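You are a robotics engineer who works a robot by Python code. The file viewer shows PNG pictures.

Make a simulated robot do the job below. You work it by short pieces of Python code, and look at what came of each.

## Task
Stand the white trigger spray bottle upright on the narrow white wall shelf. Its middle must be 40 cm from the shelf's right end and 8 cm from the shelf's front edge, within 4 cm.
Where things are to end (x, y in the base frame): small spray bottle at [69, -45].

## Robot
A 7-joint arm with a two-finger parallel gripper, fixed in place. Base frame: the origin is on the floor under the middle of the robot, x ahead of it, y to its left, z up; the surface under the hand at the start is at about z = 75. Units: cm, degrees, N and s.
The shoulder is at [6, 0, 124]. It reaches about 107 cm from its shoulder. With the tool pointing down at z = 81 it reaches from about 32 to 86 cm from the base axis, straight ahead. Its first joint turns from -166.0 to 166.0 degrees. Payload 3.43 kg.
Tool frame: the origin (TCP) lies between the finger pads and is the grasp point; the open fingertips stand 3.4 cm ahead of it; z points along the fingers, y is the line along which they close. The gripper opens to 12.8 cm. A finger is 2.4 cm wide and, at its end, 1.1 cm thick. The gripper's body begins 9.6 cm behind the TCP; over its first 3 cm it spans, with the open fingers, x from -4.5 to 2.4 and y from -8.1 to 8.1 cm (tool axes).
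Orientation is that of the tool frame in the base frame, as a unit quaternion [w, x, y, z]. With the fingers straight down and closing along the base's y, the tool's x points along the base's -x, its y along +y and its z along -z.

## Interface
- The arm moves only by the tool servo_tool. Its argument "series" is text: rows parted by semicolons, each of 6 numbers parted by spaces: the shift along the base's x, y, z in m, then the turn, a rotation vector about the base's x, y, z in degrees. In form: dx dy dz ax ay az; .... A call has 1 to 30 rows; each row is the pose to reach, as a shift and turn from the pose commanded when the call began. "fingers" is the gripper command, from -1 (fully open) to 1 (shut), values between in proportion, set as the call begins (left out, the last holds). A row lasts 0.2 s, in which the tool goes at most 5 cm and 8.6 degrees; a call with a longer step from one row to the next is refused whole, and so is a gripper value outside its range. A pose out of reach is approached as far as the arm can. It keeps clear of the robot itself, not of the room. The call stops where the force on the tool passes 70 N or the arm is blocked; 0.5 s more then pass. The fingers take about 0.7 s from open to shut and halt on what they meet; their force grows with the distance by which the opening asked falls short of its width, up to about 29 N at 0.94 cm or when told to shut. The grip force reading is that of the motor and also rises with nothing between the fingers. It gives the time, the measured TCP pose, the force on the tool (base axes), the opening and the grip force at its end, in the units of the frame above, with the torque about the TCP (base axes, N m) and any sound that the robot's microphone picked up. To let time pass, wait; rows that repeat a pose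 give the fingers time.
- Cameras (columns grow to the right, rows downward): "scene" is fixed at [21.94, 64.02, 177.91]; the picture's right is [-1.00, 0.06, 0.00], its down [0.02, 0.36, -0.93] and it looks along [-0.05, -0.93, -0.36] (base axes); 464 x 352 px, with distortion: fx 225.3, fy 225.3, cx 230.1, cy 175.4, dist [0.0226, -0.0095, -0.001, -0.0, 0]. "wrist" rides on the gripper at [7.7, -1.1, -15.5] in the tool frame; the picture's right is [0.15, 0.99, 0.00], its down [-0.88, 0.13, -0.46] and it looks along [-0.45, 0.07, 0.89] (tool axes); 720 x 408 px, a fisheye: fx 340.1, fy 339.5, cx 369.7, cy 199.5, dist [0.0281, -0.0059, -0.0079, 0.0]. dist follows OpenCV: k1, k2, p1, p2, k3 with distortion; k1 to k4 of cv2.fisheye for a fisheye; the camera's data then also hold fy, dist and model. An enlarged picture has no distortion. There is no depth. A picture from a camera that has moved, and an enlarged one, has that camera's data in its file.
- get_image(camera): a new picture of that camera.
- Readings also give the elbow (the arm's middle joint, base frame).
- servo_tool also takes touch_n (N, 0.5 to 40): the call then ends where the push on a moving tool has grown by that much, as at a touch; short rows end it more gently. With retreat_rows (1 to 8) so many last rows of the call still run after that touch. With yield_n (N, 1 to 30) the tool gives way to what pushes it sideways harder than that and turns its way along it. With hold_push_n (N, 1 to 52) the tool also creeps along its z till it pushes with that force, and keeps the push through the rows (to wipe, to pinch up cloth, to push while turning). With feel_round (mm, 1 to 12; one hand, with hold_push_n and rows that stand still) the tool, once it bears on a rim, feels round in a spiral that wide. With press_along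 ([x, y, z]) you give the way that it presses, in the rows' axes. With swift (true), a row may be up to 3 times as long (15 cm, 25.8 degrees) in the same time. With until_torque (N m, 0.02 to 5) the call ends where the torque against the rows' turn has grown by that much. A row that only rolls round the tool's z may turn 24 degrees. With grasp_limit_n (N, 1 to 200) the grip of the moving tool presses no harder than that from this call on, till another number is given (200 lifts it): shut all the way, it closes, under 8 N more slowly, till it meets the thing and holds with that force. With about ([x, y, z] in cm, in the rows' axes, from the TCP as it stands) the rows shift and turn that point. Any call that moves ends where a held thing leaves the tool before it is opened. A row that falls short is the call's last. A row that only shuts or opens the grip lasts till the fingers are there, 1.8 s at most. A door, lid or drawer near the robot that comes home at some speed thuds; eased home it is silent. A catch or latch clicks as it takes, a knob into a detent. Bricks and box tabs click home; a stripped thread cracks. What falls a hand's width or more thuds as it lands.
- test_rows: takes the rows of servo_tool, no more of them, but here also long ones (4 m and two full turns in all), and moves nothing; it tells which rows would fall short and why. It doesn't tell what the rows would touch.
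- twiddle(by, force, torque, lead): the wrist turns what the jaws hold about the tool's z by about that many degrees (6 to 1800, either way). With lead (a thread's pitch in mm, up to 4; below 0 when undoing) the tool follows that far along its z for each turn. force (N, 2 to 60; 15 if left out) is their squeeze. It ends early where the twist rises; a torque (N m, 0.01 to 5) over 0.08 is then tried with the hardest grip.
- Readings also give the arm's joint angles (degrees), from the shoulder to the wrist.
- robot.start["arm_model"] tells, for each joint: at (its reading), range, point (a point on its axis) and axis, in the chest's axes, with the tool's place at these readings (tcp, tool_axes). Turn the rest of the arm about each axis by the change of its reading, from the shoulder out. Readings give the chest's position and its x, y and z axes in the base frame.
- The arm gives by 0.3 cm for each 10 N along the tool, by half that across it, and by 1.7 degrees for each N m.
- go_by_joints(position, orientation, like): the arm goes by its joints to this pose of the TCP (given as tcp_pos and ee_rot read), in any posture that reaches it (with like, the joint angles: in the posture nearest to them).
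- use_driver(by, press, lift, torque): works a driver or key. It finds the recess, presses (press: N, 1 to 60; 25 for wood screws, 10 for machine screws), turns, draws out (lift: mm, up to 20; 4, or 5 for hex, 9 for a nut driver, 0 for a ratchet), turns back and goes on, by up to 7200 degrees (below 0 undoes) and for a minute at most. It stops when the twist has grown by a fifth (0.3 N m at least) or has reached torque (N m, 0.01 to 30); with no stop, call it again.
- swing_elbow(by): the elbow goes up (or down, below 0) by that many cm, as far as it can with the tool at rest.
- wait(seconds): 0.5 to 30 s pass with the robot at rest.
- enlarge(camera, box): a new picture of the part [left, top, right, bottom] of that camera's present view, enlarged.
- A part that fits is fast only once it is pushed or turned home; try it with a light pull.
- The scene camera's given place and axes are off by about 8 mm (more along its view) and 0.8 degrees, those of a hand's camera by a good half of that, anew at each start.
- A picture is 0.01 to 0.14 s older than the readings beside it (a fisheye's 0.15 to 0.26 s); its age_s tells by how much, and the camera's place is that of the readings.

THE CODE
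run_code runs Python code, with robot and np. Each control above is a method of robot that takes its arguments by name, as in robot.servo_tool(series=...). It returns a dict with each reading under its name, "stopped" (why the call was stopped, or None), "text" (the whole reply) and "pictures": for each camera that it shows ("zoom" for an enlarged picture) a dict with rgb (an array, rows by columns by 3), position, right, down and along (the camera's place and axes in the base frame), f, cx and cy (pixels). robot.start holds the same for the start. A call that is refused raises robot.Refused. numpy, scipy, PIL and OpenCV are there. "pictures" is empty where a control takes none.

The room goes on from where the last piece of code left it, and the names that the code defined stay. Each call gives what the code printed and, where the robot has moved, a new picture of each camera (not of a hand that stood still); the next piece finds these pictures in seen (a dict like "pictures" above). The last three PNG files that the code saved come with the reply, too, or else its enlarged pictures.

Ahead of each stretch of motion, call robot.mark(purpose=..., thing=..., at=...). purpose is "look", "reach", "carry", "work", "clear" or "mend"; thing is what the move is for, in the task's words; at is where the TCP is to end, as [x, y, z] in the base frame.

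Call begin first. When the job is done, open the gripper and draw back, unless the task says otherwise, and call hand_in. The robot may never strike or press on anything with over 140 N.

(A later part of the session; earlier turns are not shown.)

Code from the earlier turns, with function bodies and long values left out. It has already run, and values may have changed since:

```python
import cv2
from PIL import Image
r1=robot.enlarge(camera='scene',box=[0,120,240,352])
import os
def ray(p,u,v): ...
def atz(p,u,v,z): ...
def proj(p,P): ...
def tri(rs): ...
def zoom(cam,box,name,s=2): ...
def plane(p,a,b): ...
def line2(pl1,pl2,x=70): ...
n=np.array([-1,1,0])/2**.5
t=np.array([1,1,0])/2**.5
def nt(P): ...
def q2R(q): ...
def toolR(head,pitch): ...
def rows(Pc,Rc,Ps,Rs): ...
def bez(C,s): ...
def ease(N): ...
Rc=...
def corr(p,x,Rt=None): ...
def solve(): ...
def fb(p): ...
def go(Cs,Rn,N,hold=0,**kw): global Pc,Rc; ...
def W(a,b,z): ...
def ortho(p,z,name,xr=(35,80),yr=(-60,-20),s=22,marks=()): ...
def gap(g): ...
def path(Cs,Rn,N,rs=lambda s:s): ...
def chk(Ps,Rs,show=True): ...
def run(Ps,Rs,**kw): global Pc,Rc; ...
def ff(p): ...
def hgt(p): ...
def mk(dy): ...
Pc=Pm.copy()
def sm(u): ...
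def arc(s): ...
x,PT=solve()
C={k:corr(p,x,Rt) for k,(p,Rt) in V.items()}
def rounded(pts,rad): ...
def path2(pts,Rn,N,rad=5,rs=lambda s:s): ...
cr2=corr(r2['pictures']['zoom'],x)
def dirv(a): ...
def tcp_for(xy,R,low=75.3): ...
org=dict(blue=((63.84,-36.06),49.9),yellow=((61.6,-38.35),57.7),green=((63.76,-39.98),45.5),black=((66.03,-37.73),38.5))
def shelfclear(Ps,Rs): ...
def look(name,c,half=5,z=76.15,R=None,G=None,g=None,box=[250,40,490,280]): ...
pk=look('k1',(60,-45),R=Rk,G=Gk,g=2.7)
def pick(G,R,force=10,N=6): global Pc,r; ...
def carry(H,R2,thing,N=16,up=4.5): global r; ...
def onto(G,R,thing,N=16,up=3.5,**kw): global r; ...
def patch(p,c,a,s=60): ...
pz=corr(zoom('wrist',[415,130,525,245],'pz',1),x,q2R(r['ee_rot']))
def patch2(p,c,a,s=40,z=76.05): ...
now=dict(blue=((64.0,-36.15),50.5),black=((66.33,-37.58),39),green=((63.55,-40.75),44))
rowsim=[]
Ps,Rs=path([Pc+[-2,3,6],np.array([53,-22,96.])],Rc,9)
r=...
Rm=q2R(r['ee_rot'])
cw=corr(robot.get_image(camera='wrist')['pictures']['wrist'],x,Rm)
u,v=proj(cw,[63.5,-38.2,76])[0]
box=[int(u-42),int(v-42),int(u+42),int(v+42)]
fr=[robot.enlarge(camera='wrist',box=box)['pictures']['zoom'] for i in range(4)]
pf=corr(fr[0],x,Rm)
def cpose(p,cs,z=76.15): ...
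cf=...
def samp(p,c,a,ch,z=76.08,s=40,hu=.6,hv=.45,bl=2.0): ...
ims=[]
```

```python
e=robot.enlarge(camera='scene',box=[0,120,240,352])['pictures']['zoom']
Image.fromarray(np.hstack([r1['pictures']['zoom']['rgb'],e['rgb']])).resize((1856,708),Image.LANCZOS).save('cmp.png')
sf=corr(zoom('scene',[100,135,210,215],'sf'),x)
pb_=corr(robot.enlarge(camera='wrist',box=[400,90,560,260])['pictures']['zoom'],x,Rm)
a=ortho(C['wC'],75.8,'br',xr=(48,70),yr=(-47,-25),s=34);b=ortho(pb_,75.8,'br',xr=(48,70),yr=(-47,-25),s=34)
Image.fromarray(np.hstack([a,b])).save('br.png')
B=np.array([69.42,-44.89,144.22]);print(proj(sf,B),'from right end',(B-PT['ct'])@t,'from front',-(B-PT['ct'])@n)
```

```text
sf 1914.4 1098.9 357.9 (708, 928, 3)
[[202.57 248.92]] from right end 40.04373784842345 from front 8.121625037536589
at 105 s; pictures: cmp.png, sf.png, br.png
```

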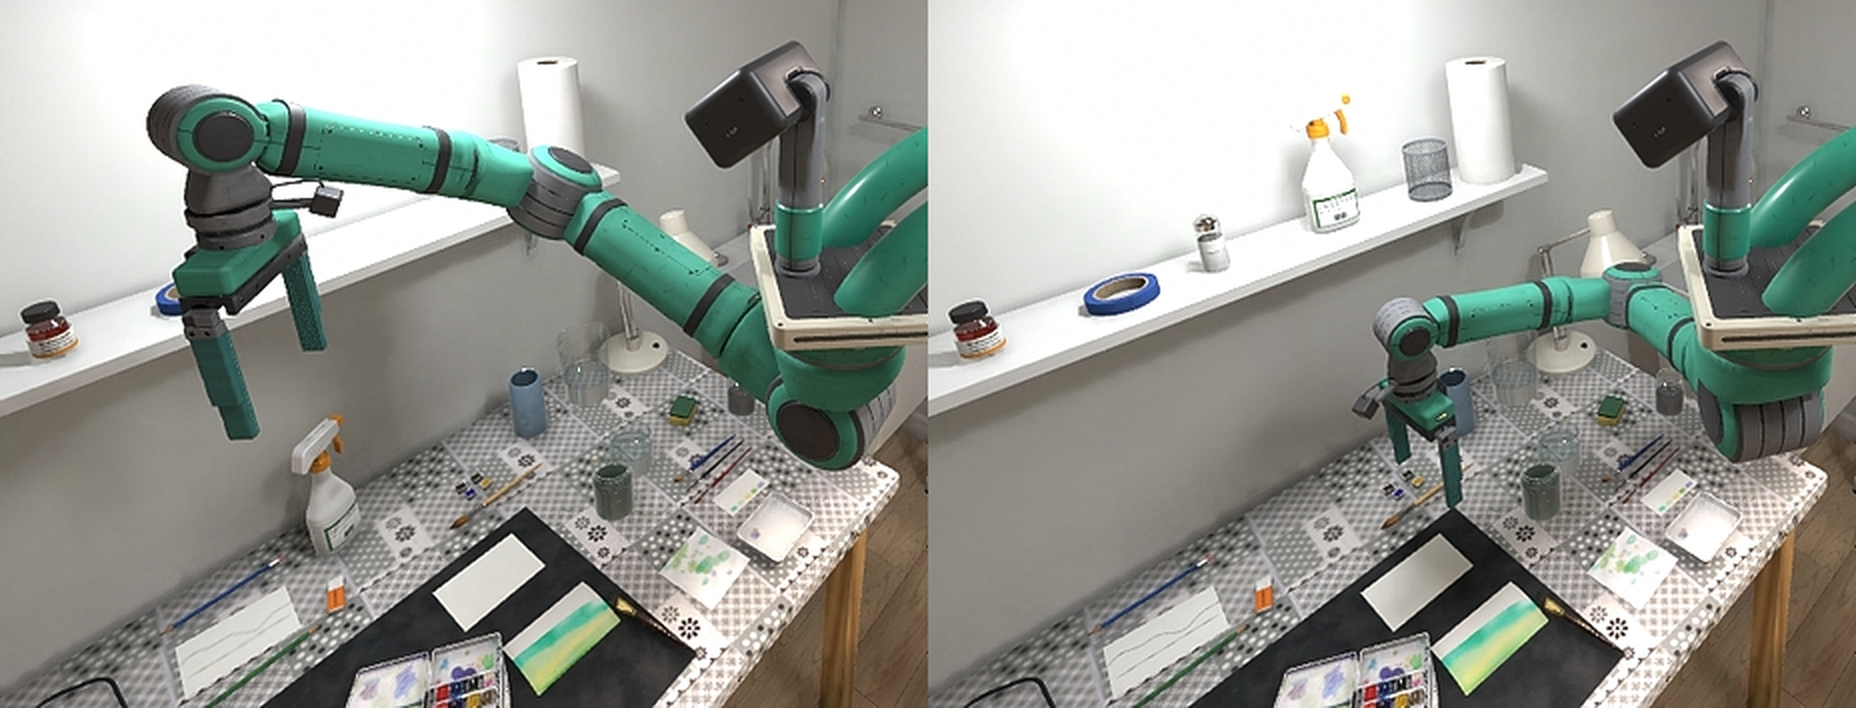

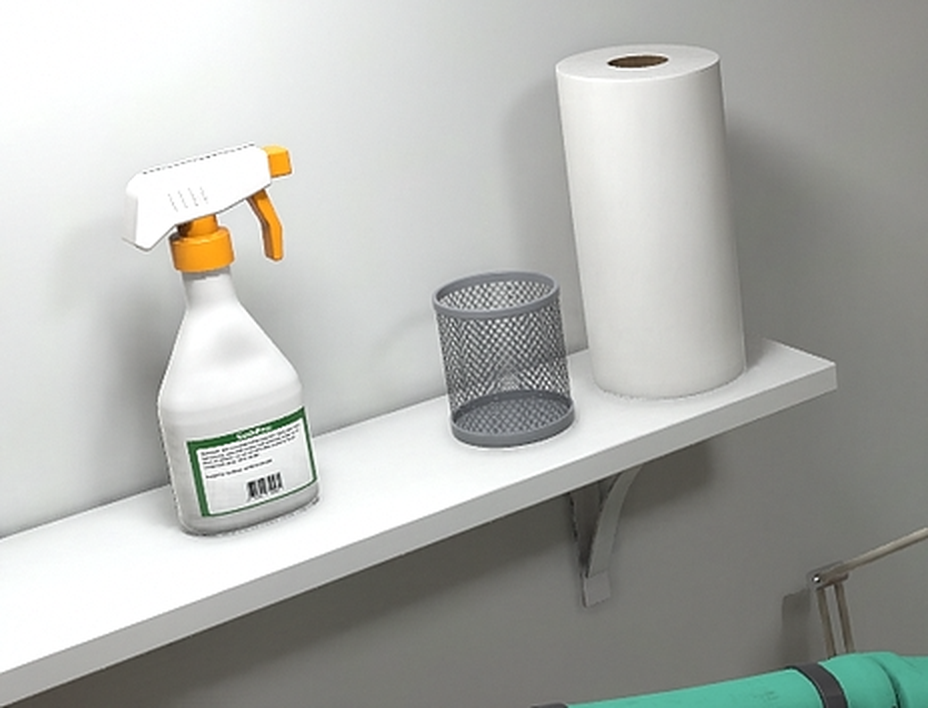

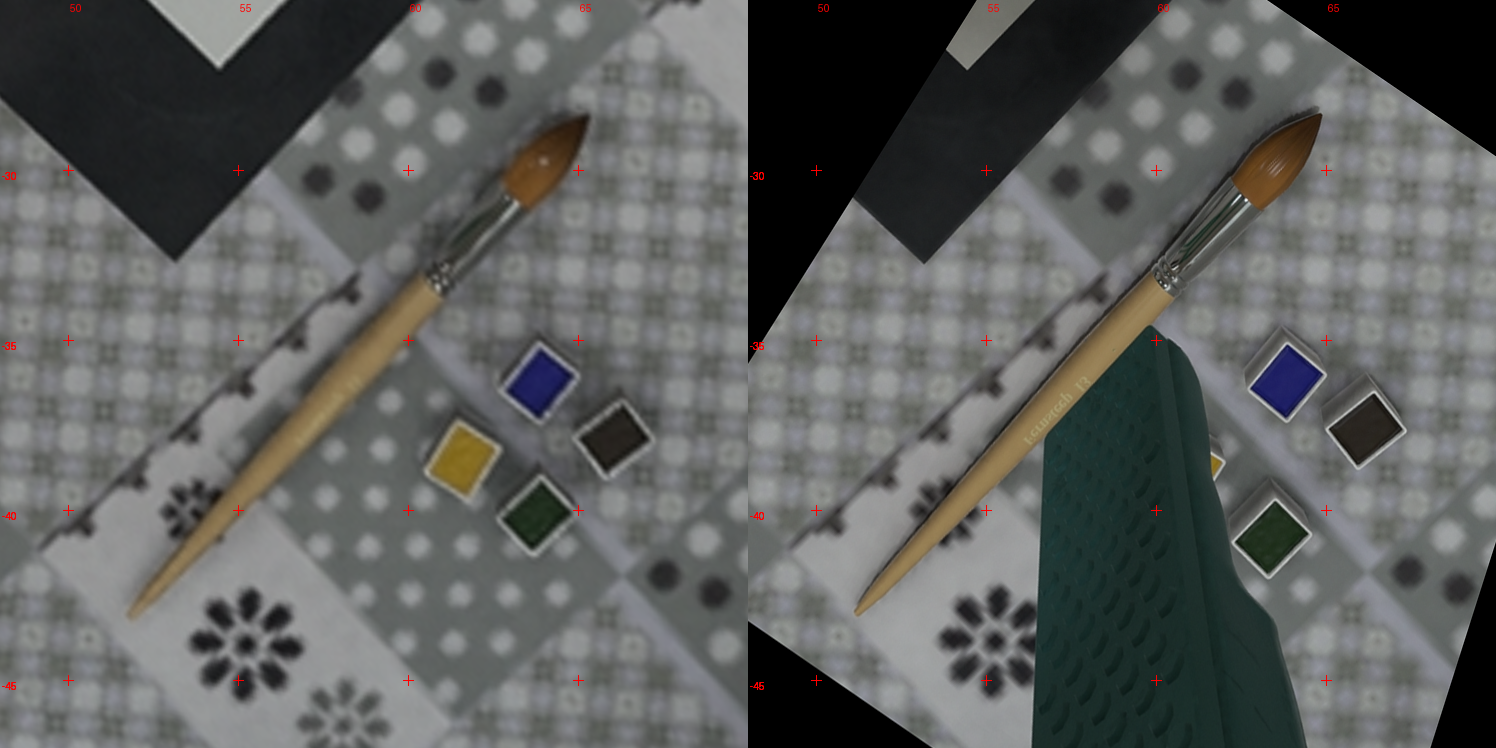

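Request:
hand_in()

```text
Handed in.
```

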